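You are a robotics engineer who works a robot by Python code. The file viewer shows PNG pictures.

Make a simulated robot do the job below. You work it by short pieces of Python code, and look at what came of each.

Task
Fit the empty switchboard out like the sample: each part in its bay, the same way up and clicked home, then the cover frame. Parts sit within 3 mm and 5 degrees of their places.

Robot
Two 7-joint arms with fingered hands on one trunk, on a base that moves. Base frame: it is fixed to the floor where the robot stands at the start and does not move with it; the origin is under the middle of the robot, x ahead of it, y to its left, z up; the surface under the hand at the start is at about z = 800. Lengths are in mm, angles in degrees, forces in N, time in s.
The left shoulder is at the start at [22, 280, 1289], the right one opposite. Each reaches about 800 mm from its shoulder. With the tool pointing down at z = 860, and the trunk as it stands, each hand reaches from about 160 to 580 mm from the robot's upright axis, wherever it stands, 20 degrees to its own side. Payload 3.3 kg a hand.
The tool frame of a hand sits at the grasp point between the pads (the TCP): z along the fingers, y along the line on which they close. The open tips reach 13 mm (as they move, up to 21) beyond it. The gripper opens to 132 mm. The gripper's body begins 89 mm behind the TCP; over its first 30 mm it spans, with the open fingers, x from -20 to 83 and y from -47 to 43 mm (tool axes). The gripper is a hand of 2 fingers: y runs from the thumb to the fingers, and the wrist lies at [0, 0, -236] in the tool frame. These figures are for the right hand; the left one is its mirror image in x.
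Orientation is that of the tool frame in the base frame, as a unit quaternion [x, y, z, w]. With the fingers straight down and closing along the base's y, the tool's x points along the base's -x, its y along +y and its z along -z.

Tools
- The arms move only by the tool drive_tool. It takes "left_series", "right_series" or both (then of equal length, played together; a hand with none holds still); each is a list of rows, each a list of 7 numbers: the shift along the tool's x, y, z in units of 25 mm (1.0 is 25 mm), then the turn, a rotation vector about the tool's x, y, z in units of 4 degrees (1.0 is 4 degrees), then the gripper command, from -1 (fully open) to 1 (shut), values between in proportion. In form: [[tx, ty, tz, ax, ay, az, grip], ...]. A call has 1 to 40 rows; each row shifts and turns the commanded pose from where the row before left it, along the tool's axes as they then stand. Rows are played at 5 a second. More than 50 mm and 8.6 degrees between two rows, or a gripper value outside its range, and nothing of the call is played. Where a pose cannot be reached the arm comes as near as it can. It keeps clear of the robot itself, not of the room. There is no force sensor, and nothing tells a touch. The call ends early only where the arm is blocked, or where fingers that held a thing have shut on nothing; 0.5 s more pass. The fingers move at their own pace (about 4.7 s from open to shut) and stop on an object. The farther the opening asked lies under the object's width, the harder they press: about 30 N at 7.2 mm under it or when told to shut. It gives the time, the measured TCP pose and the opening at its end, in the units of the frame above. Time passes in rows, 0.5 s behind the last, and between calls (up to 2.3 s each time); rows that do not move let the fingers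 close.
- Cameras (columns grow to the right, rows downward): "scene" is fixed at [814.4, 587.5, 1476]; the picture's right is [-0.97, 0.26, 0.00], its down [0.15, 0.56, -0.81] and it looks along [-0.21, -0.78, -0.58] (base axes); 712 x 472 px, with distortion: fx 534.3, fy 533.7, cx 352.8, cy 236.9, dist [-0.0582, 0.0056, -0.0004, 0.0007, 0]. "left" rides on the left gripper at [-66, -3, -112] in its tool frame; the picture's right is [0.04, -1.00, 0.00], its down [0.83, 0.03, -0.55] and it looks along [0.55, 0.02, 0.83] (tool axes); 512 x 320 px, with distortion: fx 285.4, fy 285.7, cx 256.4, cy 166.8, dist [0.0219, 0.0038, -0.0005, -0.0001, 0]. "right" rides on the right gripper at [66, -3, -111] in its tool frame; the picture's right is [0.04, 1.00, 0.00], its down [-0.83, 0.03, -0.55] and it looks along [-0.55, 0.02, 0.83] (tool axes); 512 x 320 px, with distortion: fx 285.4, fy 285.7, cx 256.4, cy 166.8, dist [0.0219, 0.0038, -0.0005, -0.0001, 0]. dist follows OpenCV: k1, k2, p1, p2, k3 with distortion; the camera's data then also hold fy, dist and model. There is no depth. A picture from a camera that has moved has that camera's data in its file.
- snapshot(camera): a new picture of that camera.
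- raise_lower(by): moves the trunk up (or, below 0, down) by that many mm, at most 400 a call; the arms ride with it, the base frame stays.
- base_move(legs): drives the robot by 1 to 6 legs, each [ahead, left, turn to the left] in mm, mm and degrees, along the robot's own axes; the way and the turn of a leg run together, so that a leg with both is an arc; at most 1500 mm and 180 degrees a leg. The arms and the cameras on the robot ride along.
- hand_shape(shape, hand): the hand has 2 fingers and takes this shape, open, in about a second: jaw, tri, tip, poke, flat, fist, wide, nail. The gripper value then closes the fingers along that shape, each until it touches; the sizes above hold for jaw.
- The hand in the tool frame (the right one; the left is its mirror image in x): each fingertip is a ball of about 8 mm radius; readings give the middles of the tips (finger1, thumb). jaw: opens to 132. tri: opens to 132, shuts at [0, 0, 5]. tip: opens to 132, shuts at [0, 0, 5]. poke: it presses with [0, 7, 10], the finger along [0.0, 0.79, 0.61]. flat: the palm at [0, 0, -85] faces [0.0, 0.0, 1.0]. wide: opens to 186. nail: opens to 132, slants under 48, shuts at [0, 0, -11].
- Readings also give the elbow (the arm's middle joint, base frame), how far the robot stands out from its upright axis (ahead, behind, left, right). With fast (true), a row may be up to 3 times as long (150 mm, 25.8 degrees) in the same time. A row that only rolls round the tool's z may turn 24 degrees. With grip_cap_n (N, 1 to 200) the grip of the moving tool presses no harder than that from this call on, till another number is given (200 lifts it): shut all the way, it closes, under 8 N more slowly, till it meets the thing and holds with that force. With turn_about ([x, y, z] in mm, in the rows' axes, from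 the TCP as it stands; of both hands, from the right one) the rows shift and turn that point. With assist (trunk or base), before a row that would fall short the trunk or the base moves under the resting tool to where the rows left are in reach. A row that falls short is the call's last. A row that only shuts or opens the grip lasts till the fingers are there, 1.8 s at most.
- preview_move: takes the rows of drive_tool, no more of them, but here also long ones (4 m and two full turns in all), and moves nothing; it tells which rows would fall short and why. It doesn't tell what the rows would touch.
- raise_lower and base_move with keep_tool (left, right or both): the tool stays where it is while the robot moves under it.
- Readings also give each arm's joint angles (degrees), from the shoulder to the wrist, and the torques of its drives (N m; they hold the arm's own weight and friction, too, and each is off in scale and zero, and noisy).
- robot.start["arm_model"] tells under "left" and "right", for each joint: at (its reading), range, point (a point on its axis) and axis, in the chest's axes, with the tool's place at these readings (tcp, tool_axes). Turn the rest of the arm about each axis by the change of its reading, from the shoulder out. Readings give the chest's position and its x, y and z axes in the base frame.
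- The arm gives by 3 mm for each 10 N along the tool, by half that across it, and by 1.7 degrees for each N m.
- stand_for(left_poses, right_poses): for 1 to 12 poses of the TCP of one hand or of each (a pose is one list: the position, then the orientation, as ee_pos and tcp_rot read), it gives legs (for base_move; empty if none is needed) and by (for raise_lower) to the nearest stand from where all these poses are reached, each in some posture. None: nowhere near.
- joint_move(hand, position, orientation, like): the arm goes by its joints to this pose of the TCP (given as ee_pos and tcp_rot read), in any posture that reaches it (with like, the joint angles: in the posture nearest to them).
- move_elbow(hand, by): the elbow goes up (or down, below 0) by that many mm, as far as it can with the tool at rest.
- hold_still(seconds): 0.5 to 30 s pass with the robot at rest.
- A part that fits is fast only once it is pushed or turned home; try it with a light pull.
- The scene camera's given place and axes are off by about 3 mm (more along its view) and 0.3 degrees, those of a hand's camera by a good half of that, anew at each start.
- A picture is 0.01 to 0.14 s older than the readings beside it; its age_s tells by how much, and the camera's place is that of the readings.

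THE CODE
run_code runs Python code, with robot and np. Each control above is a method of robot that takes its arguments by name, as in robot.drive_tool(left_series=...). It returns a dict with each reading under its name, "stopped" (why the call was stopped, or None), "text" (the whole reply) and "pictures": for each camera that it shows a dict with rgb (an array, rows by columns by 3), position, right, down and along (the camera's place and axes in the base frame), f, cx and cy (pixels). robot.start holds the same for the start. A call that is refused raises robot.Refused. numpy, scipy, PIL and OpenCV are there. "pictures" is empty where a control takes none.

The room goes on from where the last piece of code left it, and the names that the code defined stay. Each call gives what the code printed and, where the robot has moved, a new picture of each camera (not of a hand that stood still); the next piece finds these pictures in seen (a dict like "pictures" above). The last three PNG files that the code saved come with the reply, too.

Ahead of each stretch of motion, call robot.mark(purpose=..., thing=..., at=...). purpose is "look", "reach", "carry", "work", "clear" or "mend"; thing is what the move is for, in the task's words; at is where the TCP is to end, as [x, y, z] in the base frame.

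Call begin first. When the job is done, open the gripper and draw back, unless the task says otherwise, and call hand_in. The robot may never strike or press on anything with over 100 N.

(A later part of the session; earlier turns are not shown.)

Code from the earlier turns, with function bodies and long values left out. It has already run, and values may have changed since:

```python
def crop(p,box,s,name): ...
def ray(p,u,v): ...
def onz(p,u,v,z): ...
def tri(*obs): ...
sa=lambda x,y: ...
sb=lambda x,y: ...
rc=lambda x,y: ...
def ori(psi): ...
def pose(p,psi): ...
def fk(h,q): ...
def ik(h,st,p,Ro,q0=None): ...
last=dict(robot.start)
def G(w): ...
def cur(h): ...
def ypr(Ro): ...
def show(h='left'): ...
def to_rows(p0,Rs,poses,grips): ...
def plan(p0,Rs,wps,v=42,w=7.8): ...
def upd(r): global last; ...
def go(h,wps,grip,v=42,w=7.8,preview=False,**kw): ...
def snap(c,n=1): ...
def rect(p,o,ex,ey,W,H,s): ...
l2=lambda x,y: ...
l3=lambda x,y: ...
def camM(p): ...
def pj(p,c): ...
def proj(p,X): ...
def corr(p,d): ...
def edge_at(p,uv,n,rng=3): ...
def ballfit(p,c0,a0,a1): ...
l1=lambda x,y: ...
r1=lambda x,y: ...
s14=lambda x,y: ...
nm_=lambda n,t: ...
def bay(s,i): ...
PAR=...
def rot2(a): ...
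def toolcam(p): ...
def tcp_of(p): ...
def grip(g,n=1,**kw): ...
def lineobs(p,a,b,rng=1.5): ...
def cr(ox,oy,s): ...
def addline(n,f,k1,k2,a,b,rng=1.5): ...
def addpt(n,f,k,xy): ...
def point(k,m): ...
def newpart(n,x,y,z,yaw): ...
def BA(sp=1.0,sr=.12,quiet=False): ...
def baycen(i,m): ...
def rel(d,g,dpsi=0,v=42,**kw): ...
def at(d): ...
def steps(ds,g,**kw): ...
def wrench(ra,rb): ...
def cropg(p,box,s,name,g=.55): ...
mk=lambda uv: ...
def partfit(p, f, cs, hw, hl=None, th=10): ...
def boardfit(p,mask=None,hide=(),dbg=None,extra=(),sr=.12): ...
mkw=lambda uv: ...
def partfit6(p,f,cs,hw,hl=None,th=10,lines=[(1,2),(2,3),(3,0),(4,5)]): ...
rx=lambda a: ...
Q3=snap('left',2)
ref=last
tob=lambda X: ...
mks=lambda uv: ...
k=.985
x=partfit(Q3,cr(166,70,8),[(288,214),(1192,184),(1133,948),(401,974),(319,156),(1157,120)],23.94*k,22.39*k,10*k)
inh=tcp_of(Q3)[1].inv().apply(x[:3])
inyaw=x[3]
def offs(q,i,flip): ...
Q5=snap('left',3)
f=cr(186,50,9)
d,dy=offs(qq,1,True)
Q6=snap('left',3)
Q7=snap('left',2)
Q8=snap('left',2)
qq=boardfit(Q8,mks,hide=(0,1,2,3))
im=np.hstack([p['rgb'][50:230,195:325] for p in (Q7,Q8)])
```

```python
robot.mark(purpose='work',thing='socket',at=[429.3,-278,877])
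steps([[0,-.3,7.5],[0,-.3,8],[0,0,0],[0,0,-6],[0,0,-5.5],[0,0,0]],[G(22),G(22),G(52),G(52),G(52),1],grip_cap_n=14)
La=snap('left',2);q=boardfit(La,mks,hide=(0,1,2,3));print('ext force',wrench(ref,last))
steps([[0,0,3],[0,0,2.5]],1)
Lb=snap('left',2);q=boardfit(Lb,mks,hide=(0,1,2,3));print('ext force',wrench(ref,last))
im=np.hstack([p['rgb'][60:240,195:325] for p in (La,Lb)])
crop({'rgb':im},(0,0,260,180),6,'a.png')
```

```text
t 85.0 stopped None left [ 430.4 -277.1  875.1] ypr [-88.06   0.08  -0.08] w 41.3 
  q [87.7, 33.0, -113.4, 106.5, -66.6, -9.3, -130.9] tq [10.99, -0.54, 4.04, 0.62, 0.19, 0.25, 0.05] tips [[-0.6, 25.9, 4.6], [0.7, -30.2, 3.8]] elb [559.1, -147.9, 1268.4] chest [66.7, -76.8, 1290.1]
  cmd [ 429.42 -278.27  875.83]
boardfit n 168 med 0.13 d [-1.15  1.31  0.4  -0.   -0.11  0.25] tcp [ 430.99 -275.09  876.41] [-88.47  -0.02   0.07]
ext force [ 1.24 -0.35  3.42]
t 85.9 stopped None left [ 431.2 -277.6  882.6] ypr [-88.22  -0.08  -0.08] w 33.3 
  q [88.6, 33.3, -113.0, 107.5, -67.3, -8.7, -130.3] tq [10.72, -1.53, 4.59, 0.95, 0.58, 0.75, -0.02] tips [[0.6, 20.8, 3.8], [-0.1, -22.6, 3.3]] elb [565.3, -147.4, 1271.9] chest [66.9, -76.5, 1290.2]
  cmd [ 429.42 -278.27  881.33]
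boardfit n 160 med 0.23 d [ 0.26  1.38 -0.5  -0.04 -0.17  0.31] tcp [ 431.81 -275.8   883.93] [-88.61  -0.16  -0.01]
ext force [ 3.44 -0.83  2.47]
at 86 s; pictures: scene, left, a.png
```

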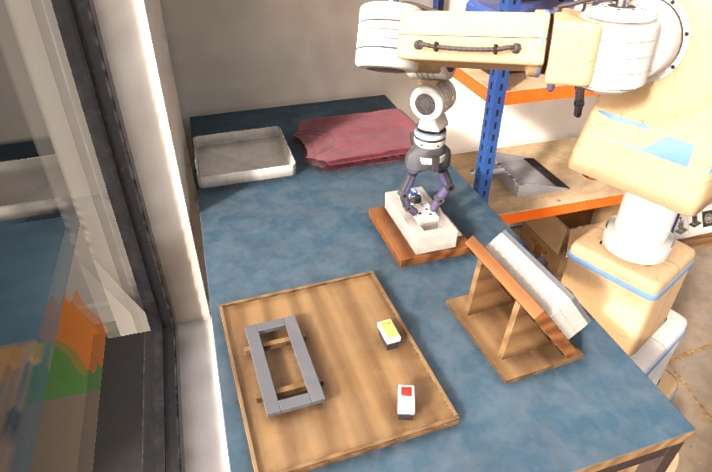

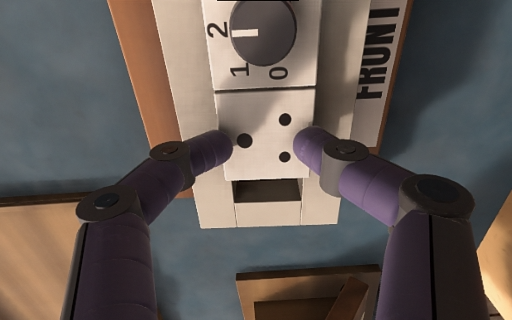

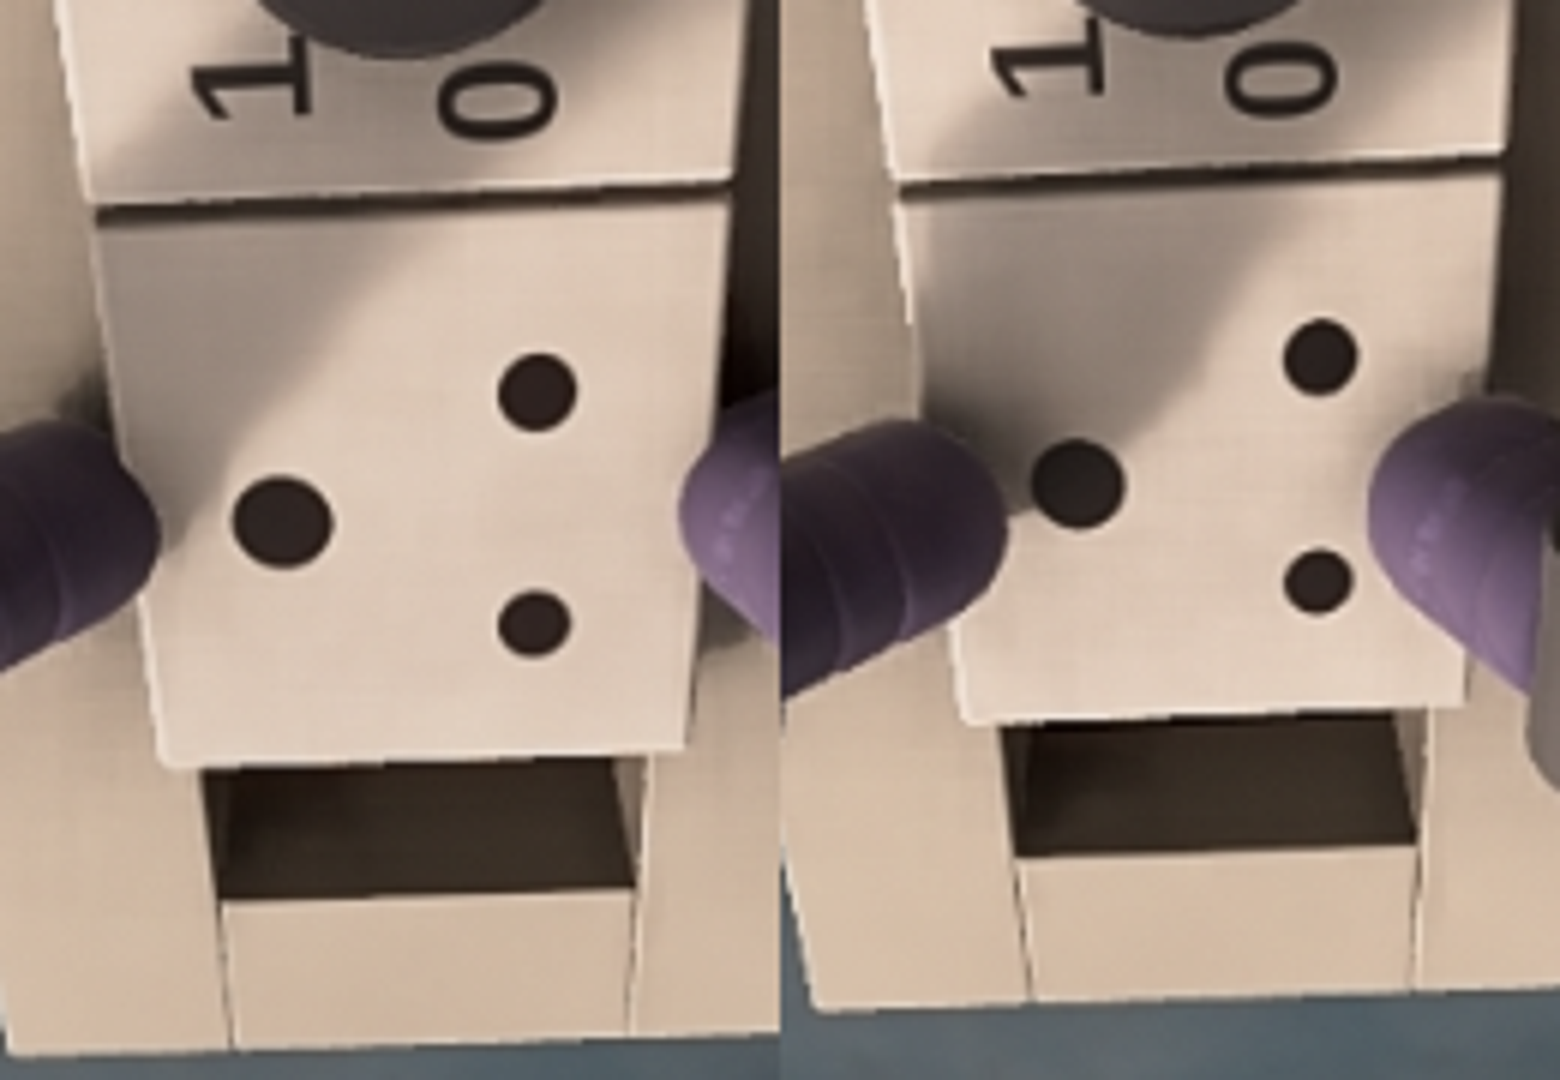

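```python
robot.mark(purpose='reach',thing='red indicator lamp',at=[611.5,127.7,868])
wp=[([438,-272,920],-86),([600,-160,928],-58),([612,100,905],-22),([611.5,127.7,868],-19.2)]
go('left',wp,G(60),preview=True)
go('left',wp,G(60))
D1=snap('left',3)
crop(D1,(166,50,346,190),8,'a.png')
```

```text
17 every row is in reach
left fingertips at the last pose, as now bent (base frame): [[619.0, 149.0, 863.0], [605.0, 107.0, 864.0]]
t 89.8 stopped None left [613.7 129.6 867.9] ypr [-19.23   0.23  -0.04] w 59.4 
  q [83.5, 121.3, -118.8, 111.6, -56.1, -8.6, -147.6] tq [-2.98, 1.3, 3.72, -0.08, 0.12, -0.05, -0.03] tips [[-0.3, 37.2, 4.6], [-0.1, -39.8, 4.6]] elb [506.3, 258.8, 1287.8] chest [66.7, -73.1, 1287.9]
at 90 s; pictures: scene, left, a.png
```

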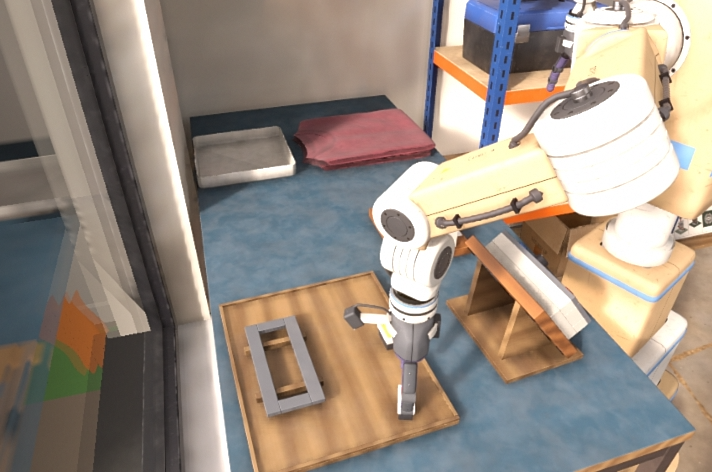

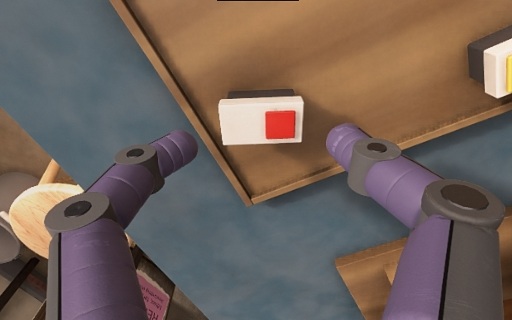

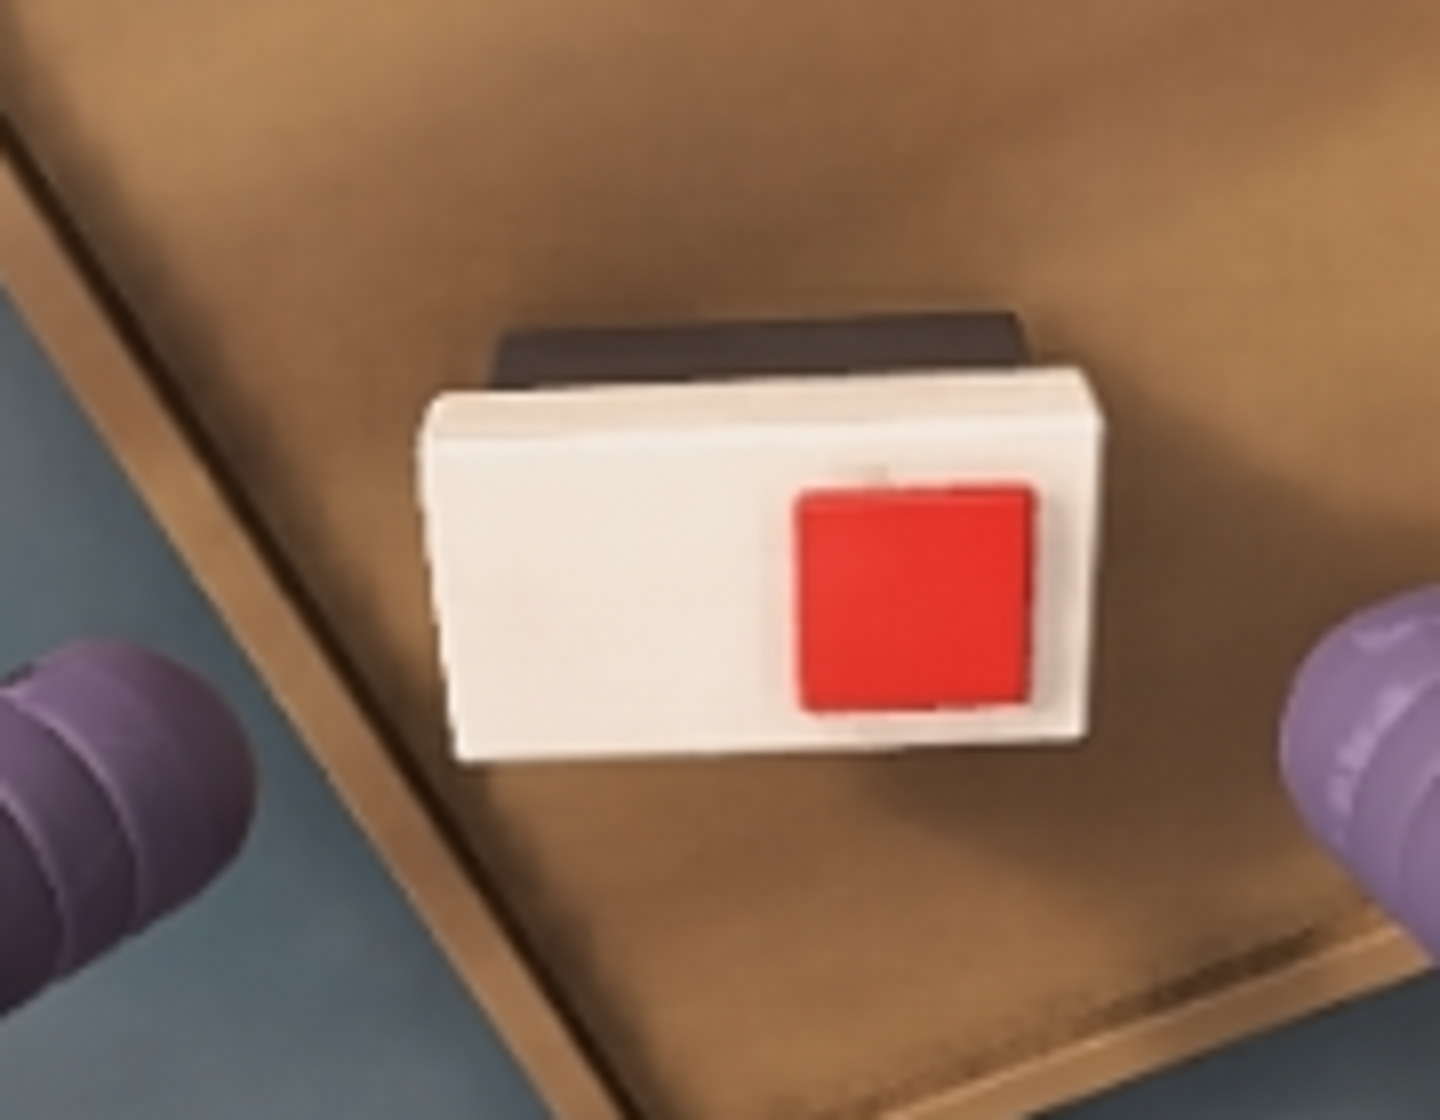

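```python
x=partfit(D1,cr(166,50,8),[(416,442),(1105,417),(1088,738),(458,762),(436,395),(1082,366)],11.72)
d=x[:3]+[1.0,0,.4]
robot.mark(purpose='reach',thing='red indicator lamp',at=at(d))
rel(d,G(55),x[3],v=20)
D2=snap('left',3)
crop(D2,(166,90,346,210),8,'a.png')
```

```text
part top rel. TCP [ -2.05   0.56 -31.63] dpsi 0.04 res [ 0.03  0.04 -0.13  0.03  0.08 -0.06  0.01 -0.05]
t 90.6 stopped None left [611.1 129.8 837.9] ypr [-19.23   0.23  -0.04] w 52.2 
  q [86.8, 118.5, -127.8, 108.0, -50.0, -10.0, -149.0] tq [-2.42, 0.83, 3.05, 0.3, 0.1, -0.07, 0.05] tips [[0.0, 33.0, 4.8], [0.5, -34.6, 4.7]] elb [515.6, 250.9, 1276.2] chest [67.6, -73.4, 1285.8]
at 91 s; pictures: scene, left, a.png
```

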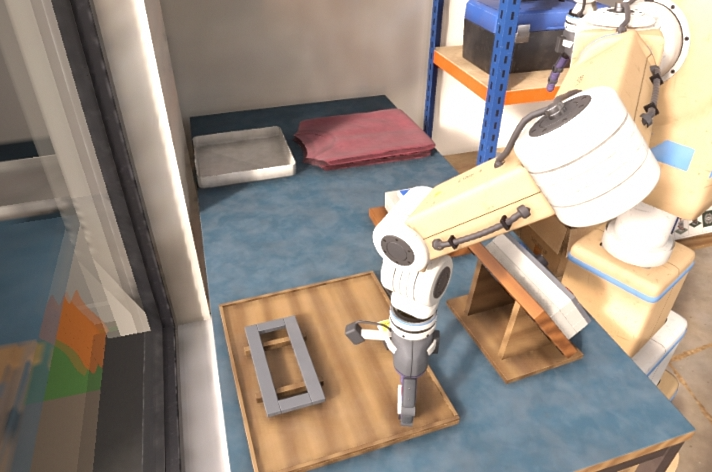

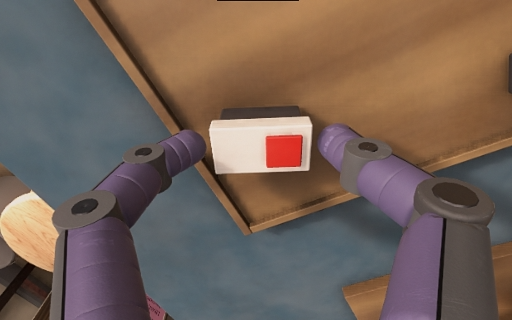

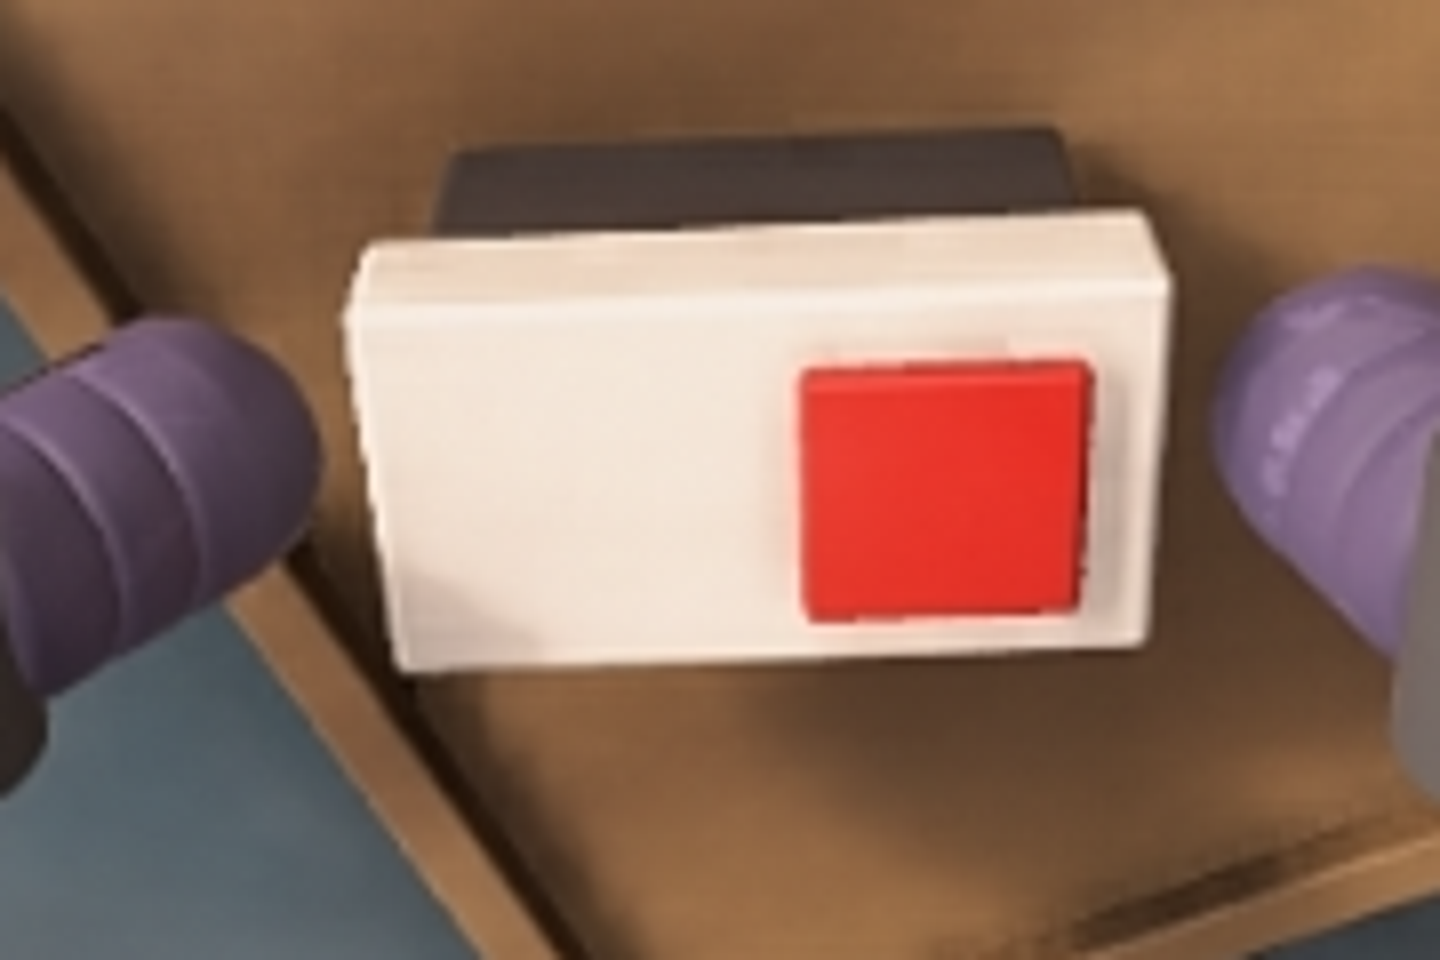

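```python
x=partfit(D2,cr(166,90,8),[(342,315),(1174,283),(1145,645),(398,674),(371,243),(1143,209)],11.72)
robot.mark(purpose='reach',thing='red indicator lamp',at=at([0,0,x[2]+.3]))
steps([[0,0,x[2]+.3],[0,0,0]],[G(50),1],grip_cap_n=16)
D3=snap('left',3)
crop(D3,(166,90,346,210),8,'a.png');print(baycen(0,PAR))
```

```text
part top rel. TCP [-0.72  0.54 -1.36] dpsi 0.25 res [-0.   -0.03 -0.12  0.2   0.04 -0.09  0.14 -0.04]
t 91.8 stopped None left [611.1 128.6 835.3] ypr [-19.23   0.23  -0.04] w 40.1 
  q [87.0, 118.1, -128.4, 107.7, -49.5, -10.0, -149.0] tq [-2.82, 0.98, 3.76, 0.39, -0.07, -0.04, 0.06] tips [[0.6, 28.4, 4.5], [0.1, -27.3, 3.6]] elb [518.1, 249.0, 1275.0] chest [67.6, -73.4, 1285.8]
  cmd [610.45 128.26 835.71]
[ 428.94 -238.83  862.58]
at 92 s; pictures: scene, left, a.png
```

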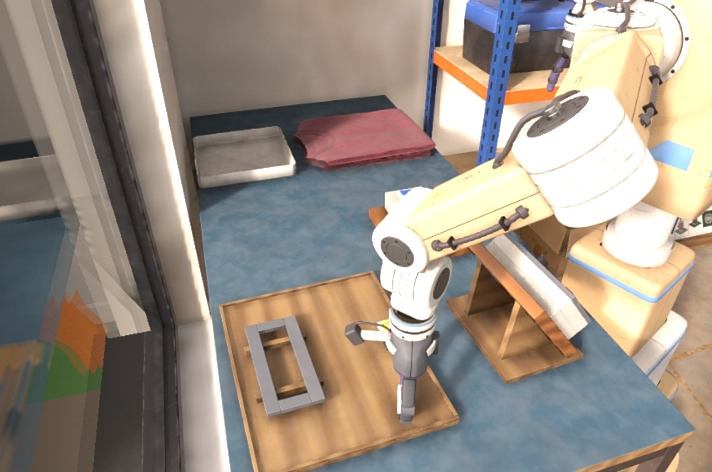

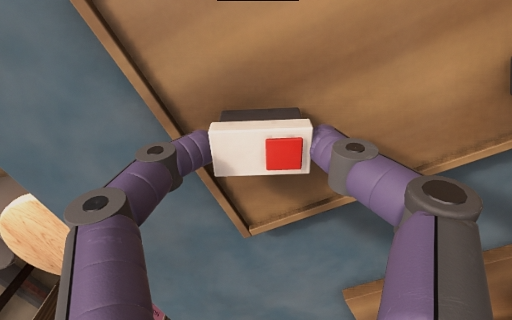

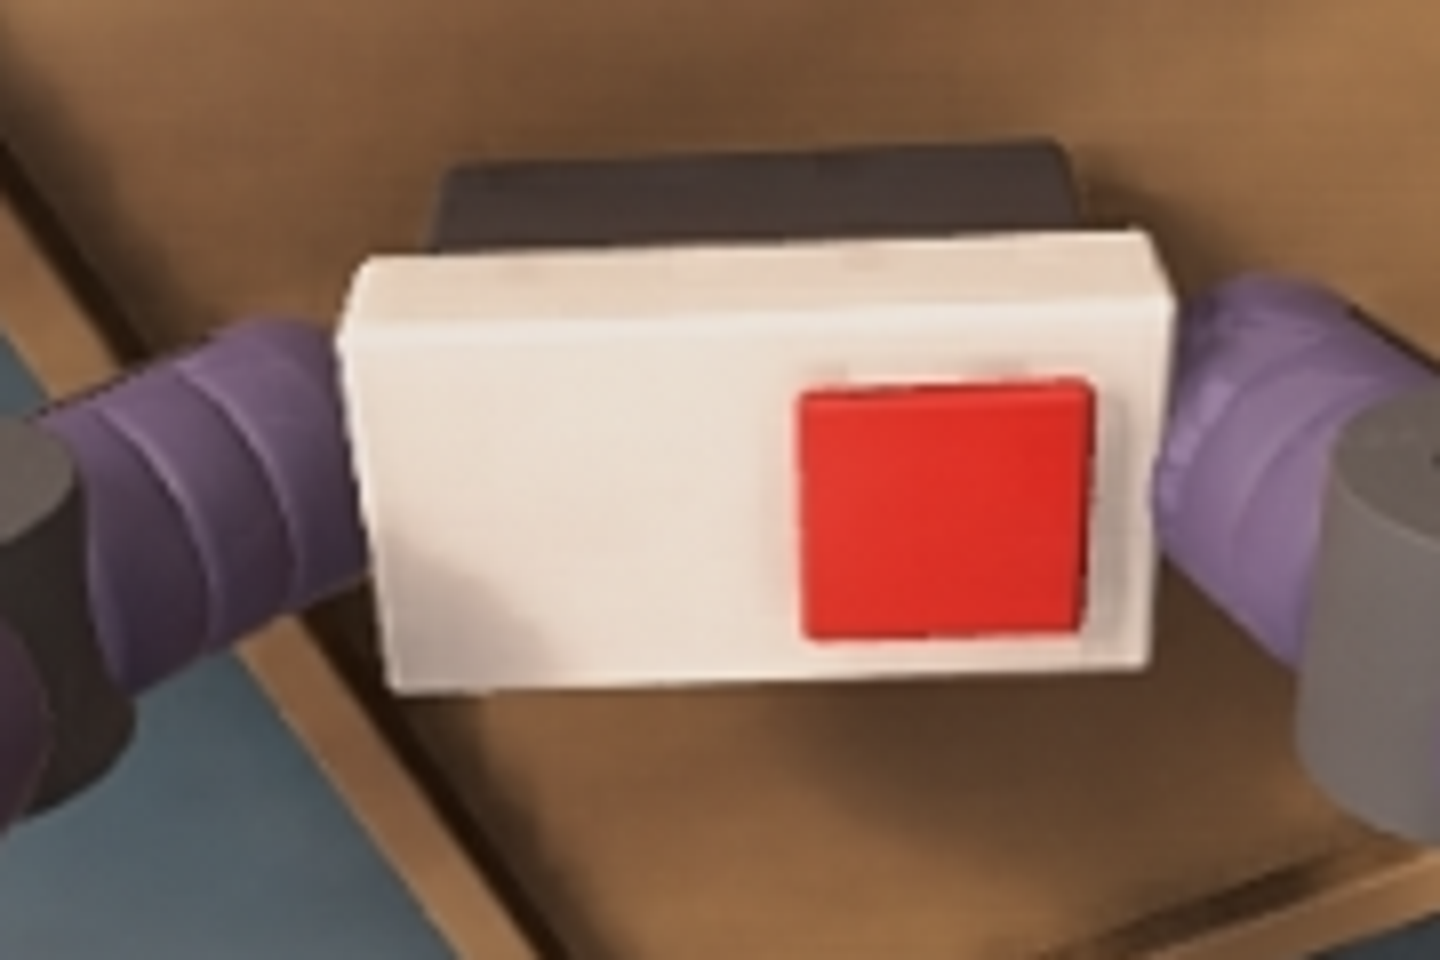

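```python
x=partfit(D3,cr(166,90,8),[(335,334),(1178,302),(1148,666),(390,696),(366,259),(1146,228)],11.47,22.39*k,10*k)
inh=tcp_of(D3)[1].inv().apply(x[:3]);inyaw=x[3]
ps=91.6-inyaw
tg=baycen(0,PAR)-ori(ps).apply(inh+[0,0,27])-[1.3,1.5,0]+[0,0,5];print(tg,ps)
wp=[([610,122,882],-16),([600,-135,925],48),([462,-226,922],86),(tg+[0,1,17],ps),(tg,ps)]
robot.mark(purpose='carry',thing='red indicator lamp',at=list(map(float,tg)))
go('left',wp,1,v=36)
ref=last
D4=snap('left',3)
mkr=lambda uv:((uv[:,1]>118)&(uv[:,1]<185))
qq=boardfit(D4,mkr,hide=(0,1,2,3),dbg='b.png');d,dy=offs(qq,0,False);print(d,dy)
crop(D4,(156,50,366,200),7,'a.png')
crop(snap('scene',4),(395,185,470,260),14,'c.png')
```

```text
part top rel. TCP [0.04 0.46 2.13] dpsi 0.09 res [ 0.14  0.01 -0.13 -0.13  0.09  0.02 -0.15 -0.03]
[ 428.09 -240.2   892.45] 91.5076708475643
t 96.0 stopped None left [ 429.6 -238.   890.9] ypr [91.62  0.16 -0.16] w 40.0 
  q [90.1, 38.9, -112.9, 119.2, -69.7, -11.7, 55.0] tq [10.53, -0.17, 4.21, 0.3, -0.11, 0.1, 0.0] tips [[0.6, 28.4, 4.5], [0.1, -27.3, 3.6]] elb [576.6, -124.3, 1273.5] chest [66.2, -76.0, 1283.5]
boardfit n 288 med 0.24 d [ 2.4   0.34 -0.31 -0.1  -0.24  0.44] tcp [ 432.12 -236.66  891.75] [90.88  0.14 -0.14]
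top [ 2.77 63.34 31.3 ] bottom [ 2.84 63.27  4.3 ] yaw 0.97
[-2.79 -1.99 -4.3 ] 0.44851786620091527
at 96 s; pictures: scene, left, b.png, a.png, c.png
```

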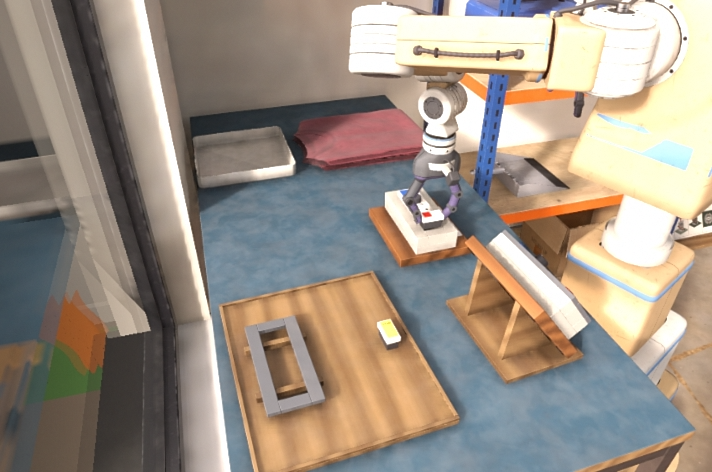

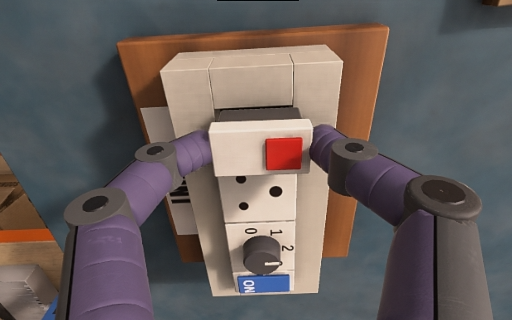

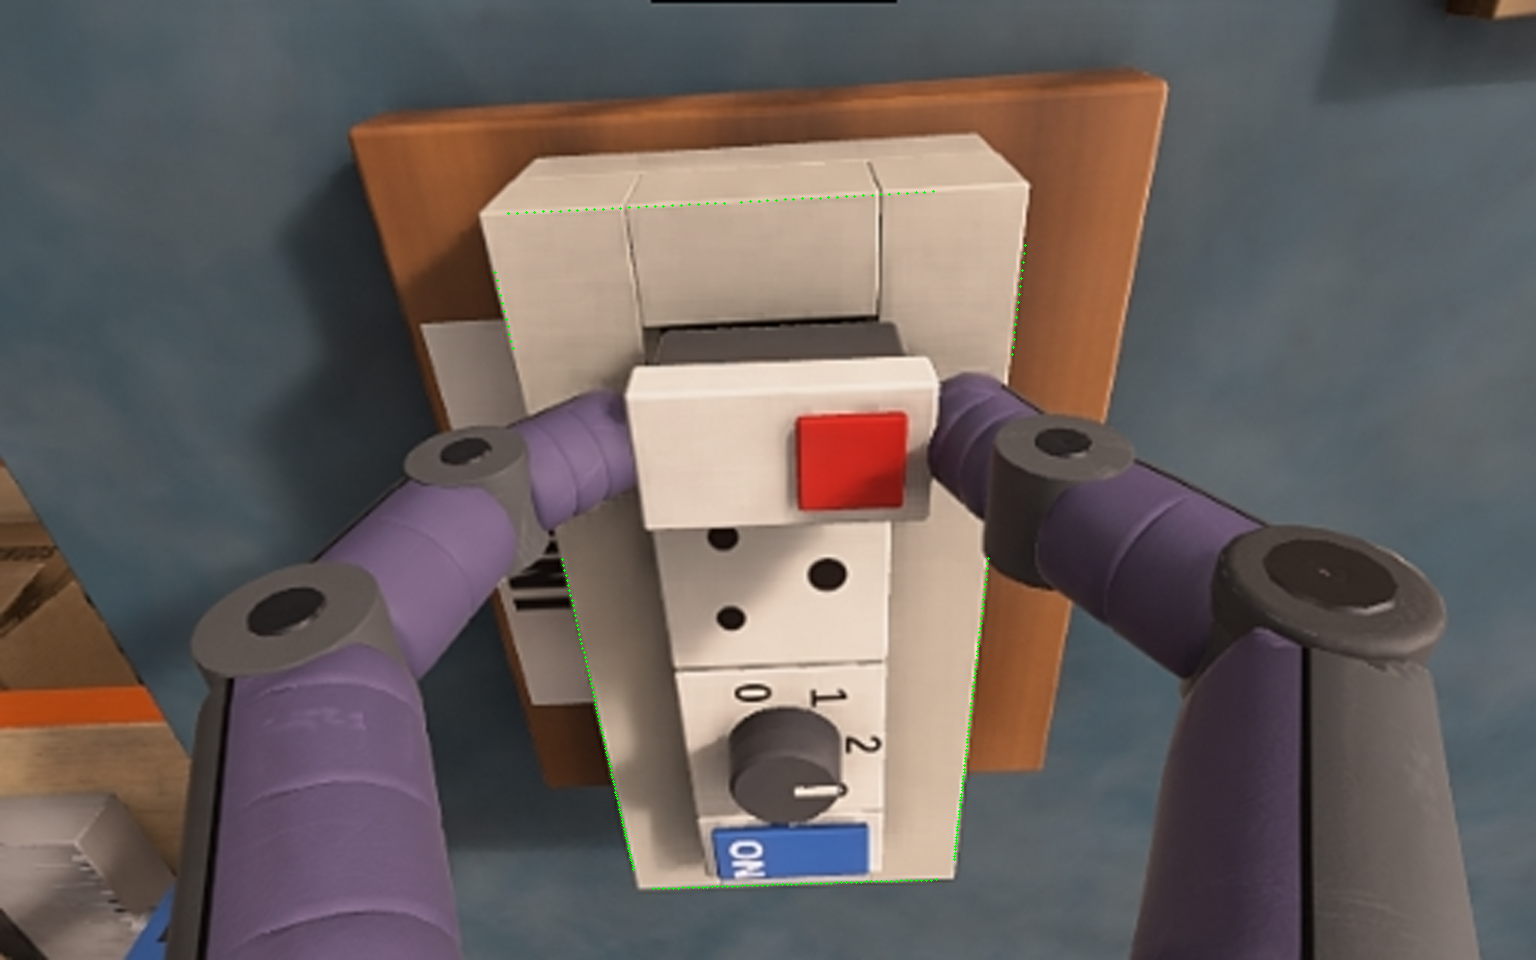

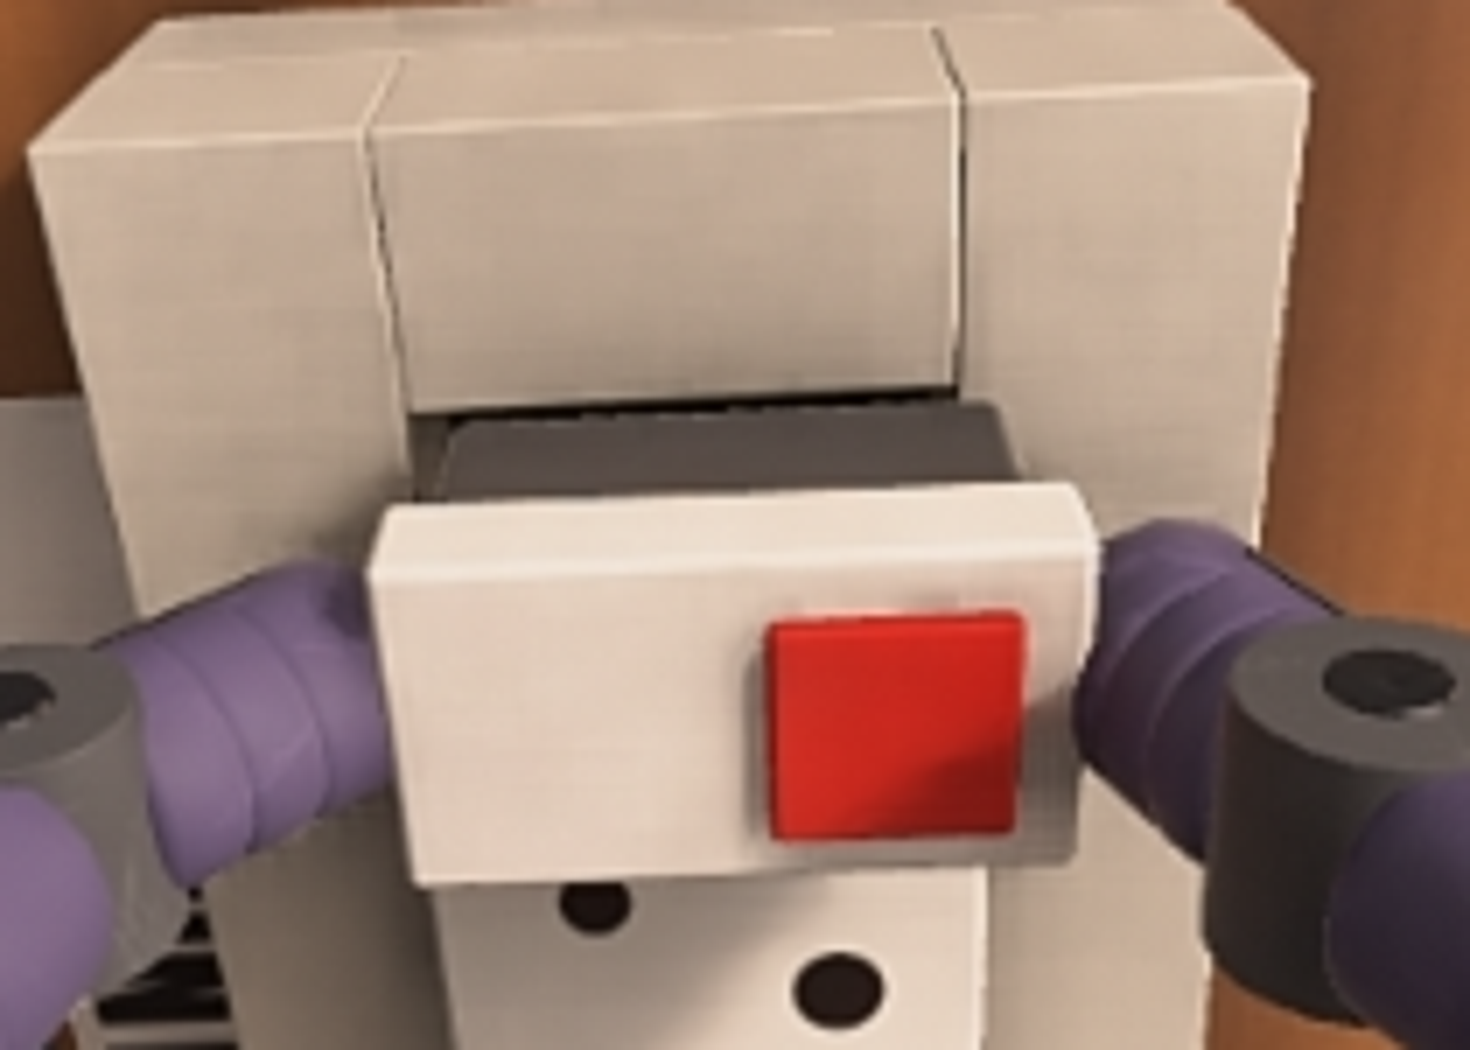

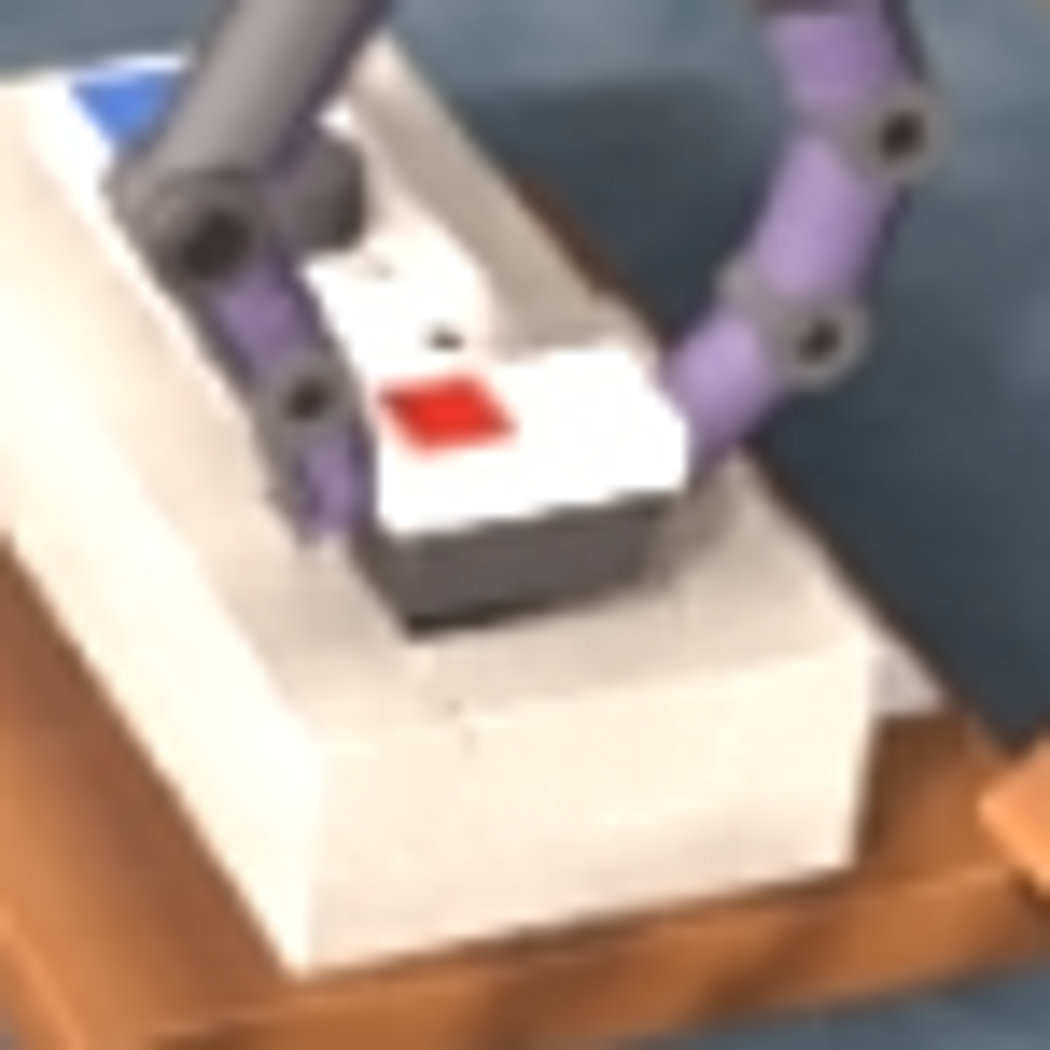

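```python
robot.mark(purpose='carry',thing='red indicator lamp',at=at([-2.7,-1.6,-2.8]))
rel([-2.7,-1.6,-2.8],1,.6)
exr=[(bay(-1,0),bay(1,0))]
D5=snap('left',3);qq=boardfit(D5,mkr,hide=(0,1,2,3),extra=exr);d,dy=offs(qq,0,False);print(d,dy)
cropg(D5,(206,90,316,130),13,'a.png',.7)
```

```text
t 96.5 stopped None left [ 428.1 -239.3  887.3] ypr [92.11  0.    0.  ] w 40.0 
  q [89.5, 38.2, -112.8, 118.5, -69.5, -11.8, 55.5] tq [11.14, 0.04, 4.07, 0.63, -0.04, -0.05, 0.05] tips [[0.6, 28.4, 4.5], [0.1, -27.3, 3.6]] elb [572.2, -122.8, 1273.9] chest [66.2, -76.2, 1283.5]
boardfit n 304 med 0.13 d [ 1.75  0.78 -0.2   0.01 -0.25  0.48] tcp [ 429.61 -239.24  888.84] [91.44 -0.08  0.01]
top [ 0.2  60.8  28.39] bottom [ 0.2  60.84  1.39] yaw 1.53
[-0.21  0.51 -1.39] -0.11054083531995307
at 96 s; pictures: scene, a.png
```

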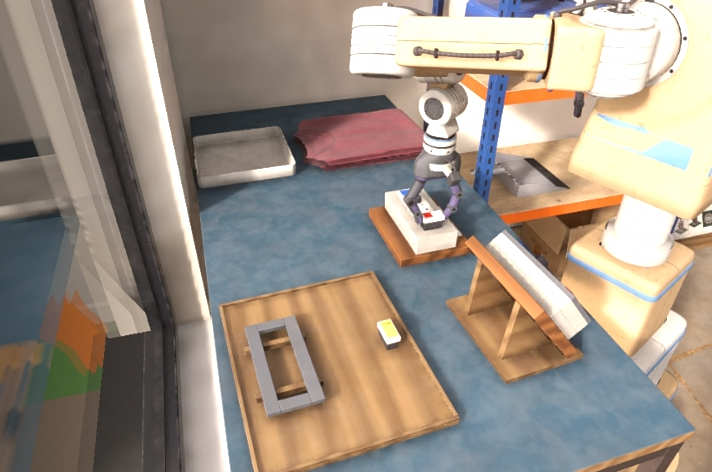

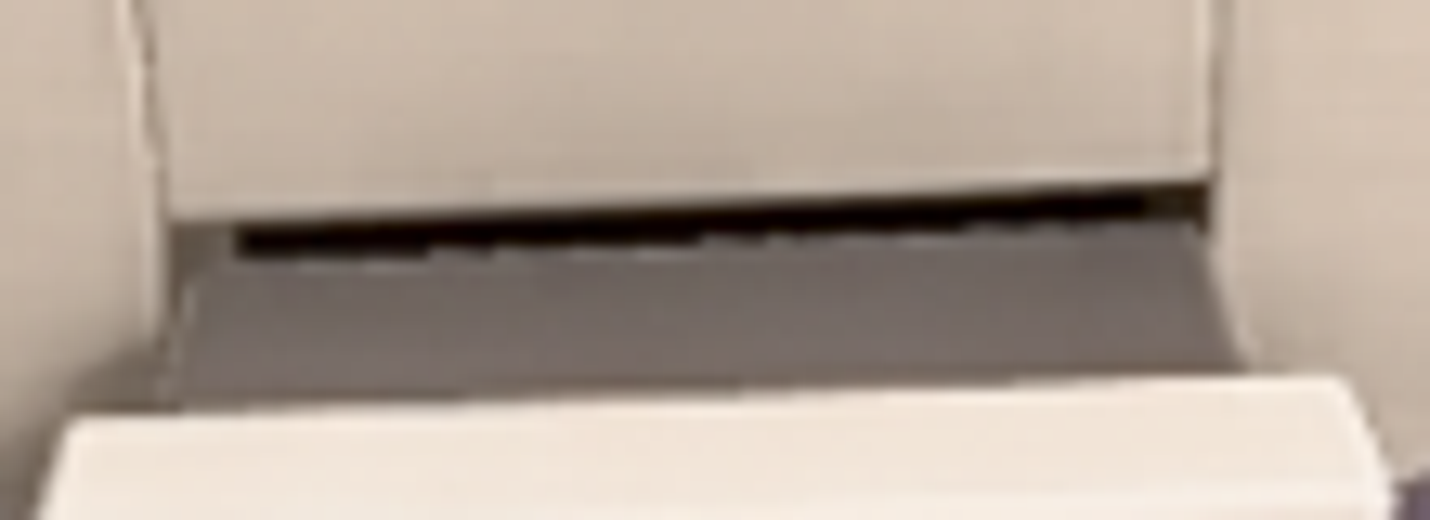

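```python
robot.mark(purpose='carry',thing='red indicator lamp',at=at([-.15,.3,-12.5]))
steps([[-.15,.3,-1],[0,0,-3],[0,0,-3]],1)
D6=snap('left',3);qq=boardfit(D6,mkr,hide=(0,1,2,3),extra=exr);d,dy=offs(qq,0,False);print('ext force',wrench(ref,last))
crop(D6,(166,90,346,210),8,'a.png')
```

```text
t 97.3 stopped None left [ 428.1 -239.6  883.5] ypr [92.11  0.16  0.  ] w 40.0 
  q [88.7, 38.0, -113.0, 117.9, -69.0, -12.5, 55.1] tq [10.74, -0.09, 4.07, 0.33, 0.03, -0.05, 0.05] tips [[0.6, 28.4, 4.5], [0.1, -27.3, 3.6]] elb [573.0, -127.4, 1265.5] chest [66.2, -76.0, 1283.5]
  cmd [ 425.24 -241.5   882.65]
boardfit n 306 med 0.19 d [ 1.24  0.36 -0.45 -0.03 -0.27  0.51] tcp [ 429.17 -239.2   883.99] [91.47 -0.1  -0.11]
top [-0.24 60.86 23.54] bottom [-0.19 60.91 -3.46] yaw 1.56
ext force [0.03 0.63 0.9 ]
at 97 s; pictures: scene, left, a.png
```

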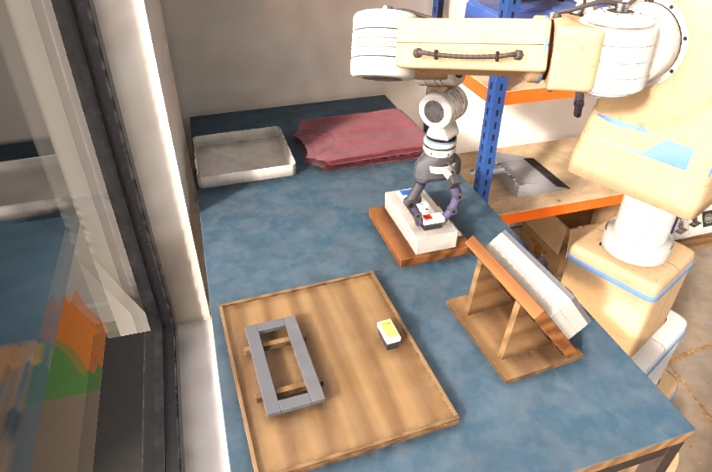

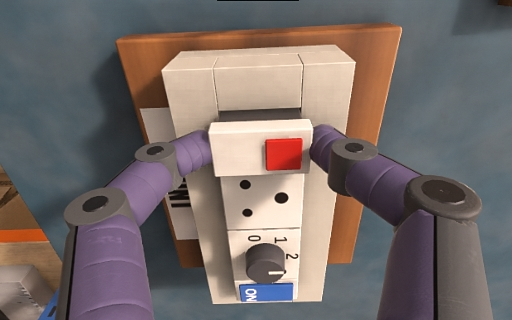

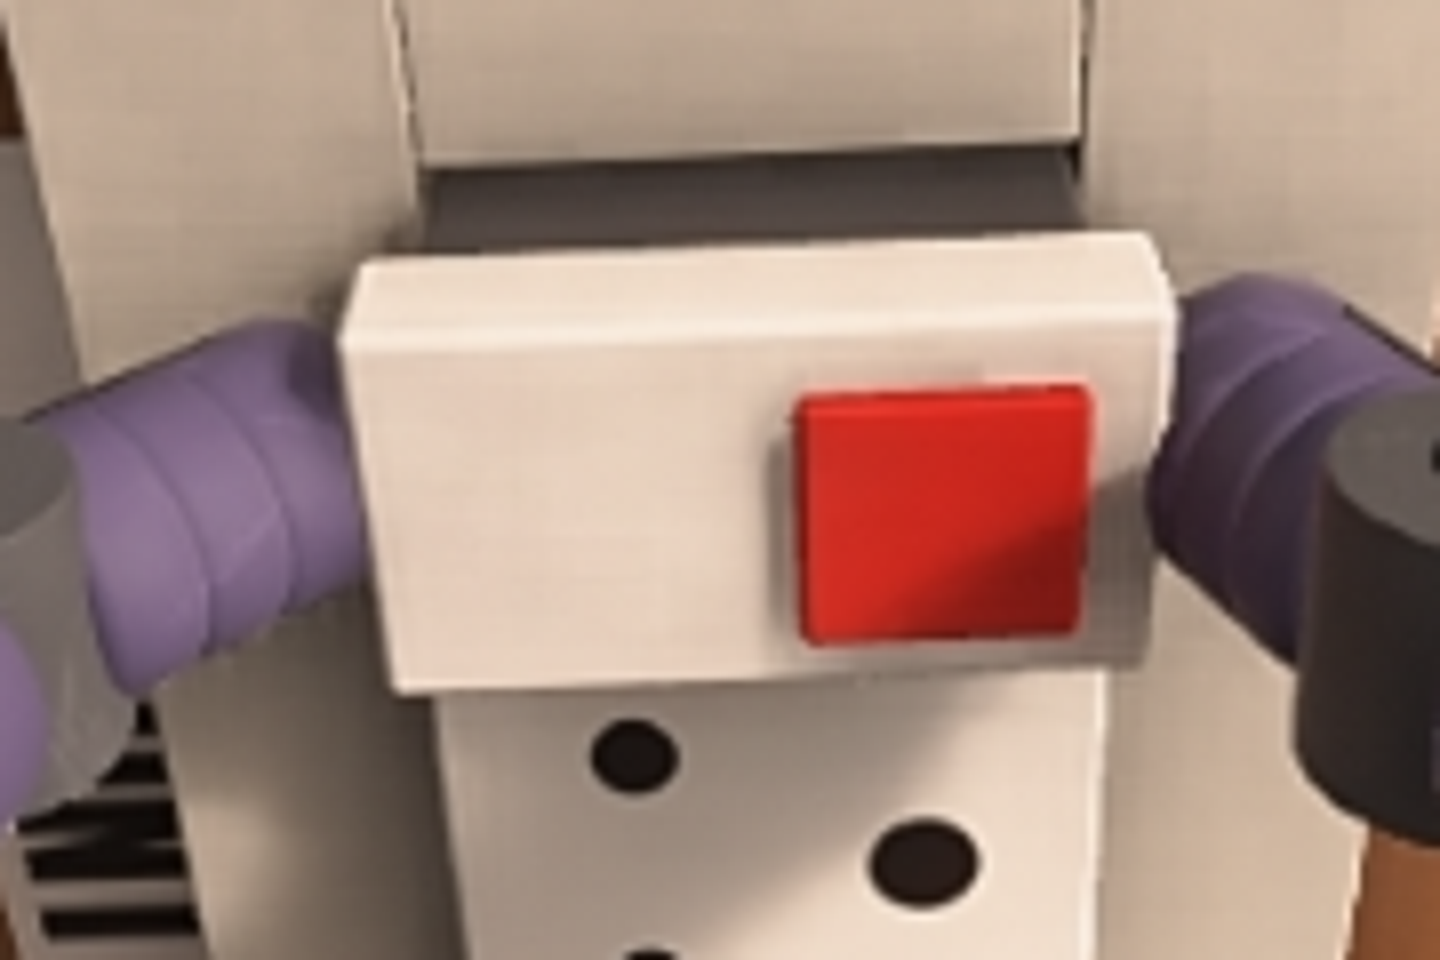

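```python
steps([[.1,.3,-3.7],[0,0,-3.7],[0,0,0]],[1,1,G(51)])
print('ext force',wrench(ref,last))
robot.mark(purpose='work',thing='red indicator lamp',at=[426,-241,885])
steps([[0,0,9],[0,0,9.5],[0,0,0]],[G(51),G(51),G(25)])
D7=snap('left',2);qq=boardfit(D7,mkr,hide=(0,1,2,3));e_=baycen(0,PAR)-tcp_of(qq)[0];print(e_)
assert abs(e_[:2]).max()<3.5
steps([[e_[0]*.5,e_[1]*.5,-5],[0,0,-5.5],[0,.3,-5.5],[0,.3,-5.5]],G(25))
D8=snap('left',2);qq=boardfit(D8,mkr,hide=(0,1,2,3));print('ext force',wrench(ref,last))
im=np.hstack([p['rgb'][85:245,195:325] for p in (D7,D8)])
crop({'rgb':im},(0,0,260,160),6,'a.png')
crop(snap('scene',4),(395,185,470,260),14,'b.png')
```

```text
t 99.0 stopped None left [ 427.7 -239.3  875.4] ypr [92.27 -0.    0.16] w 50.3 
  q [87.5, 37.7, -113.3, 116.7, -68.2, -13.3, 54.0] tq [9.65, 0.33, 3.54, 0.5, 0.26, 0.15, -0.02] tips [[-0.1, 30.9, 4.4], [0.0, -33.8, 4.1]] elb [571.3, -127.3, 1262.9] chest [66.2, -76.0, 1283.5]
  cmd [ 425.34 -241.2   875.25]
ext force [1.04 0.43 4.05]
t 101.1 stopped None left [ 426.1 -239.3  893.3] ypr [92.19  0.08  0.08] w 25.6 
  q [89.9, 38.4, -112.0, 119.3, -70.3, -11.3, 56.2] tq [11.1, 0.77, 3.62, -0.07, -0.41, -0.22, -0.02] tips [[0.0, 21.4, 4.9], [0.0, -19.0, 4.2]] elb [575.0, -126.4, 1272.6] chest [66.3, -76.1, 1283.2]
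  cmd [ 425.34 -241.2   893.75]
boardfit n 283 med 0.13 d [ 1.   -0.16 -1.25 -0.07 -0.32  0.52] tcp [ 428.2  -238.56  894.15] [91.49 -0.04  0.03]
[  0.75  -0.28 -31.57]
t 102.6 stopped None left [ 426.6 -240.1  881.8] ypr [92.11  0.24  0.09] w 32.5 
  q [88.0, 38.3, -112.4, 117.3, -69.1, -12.6, 54.1] tq [4.39, 0.19, 0.12, -1.73, 0.55, -0.87, -0.02] tips [[-0.6, 19.4, 2.9], [0.0, -21.9, 3.7]] elb [577.5, -127.0, 1264.8] chest [65.0, -73.8, 1284.7]
  cmd [ 425.71 -240.74  872.25]
boardfit n 285 med 0.13 d [ 1.36  1.49  0.49  0.01 -0.25  0.5 ] tcp [ 428.15 -238.7   883.18] [91.36  0.02  0.05]
ext force [-0.77  4.62 28.33]
at 103 s; pictures: scene, left, a.png, b.png
```

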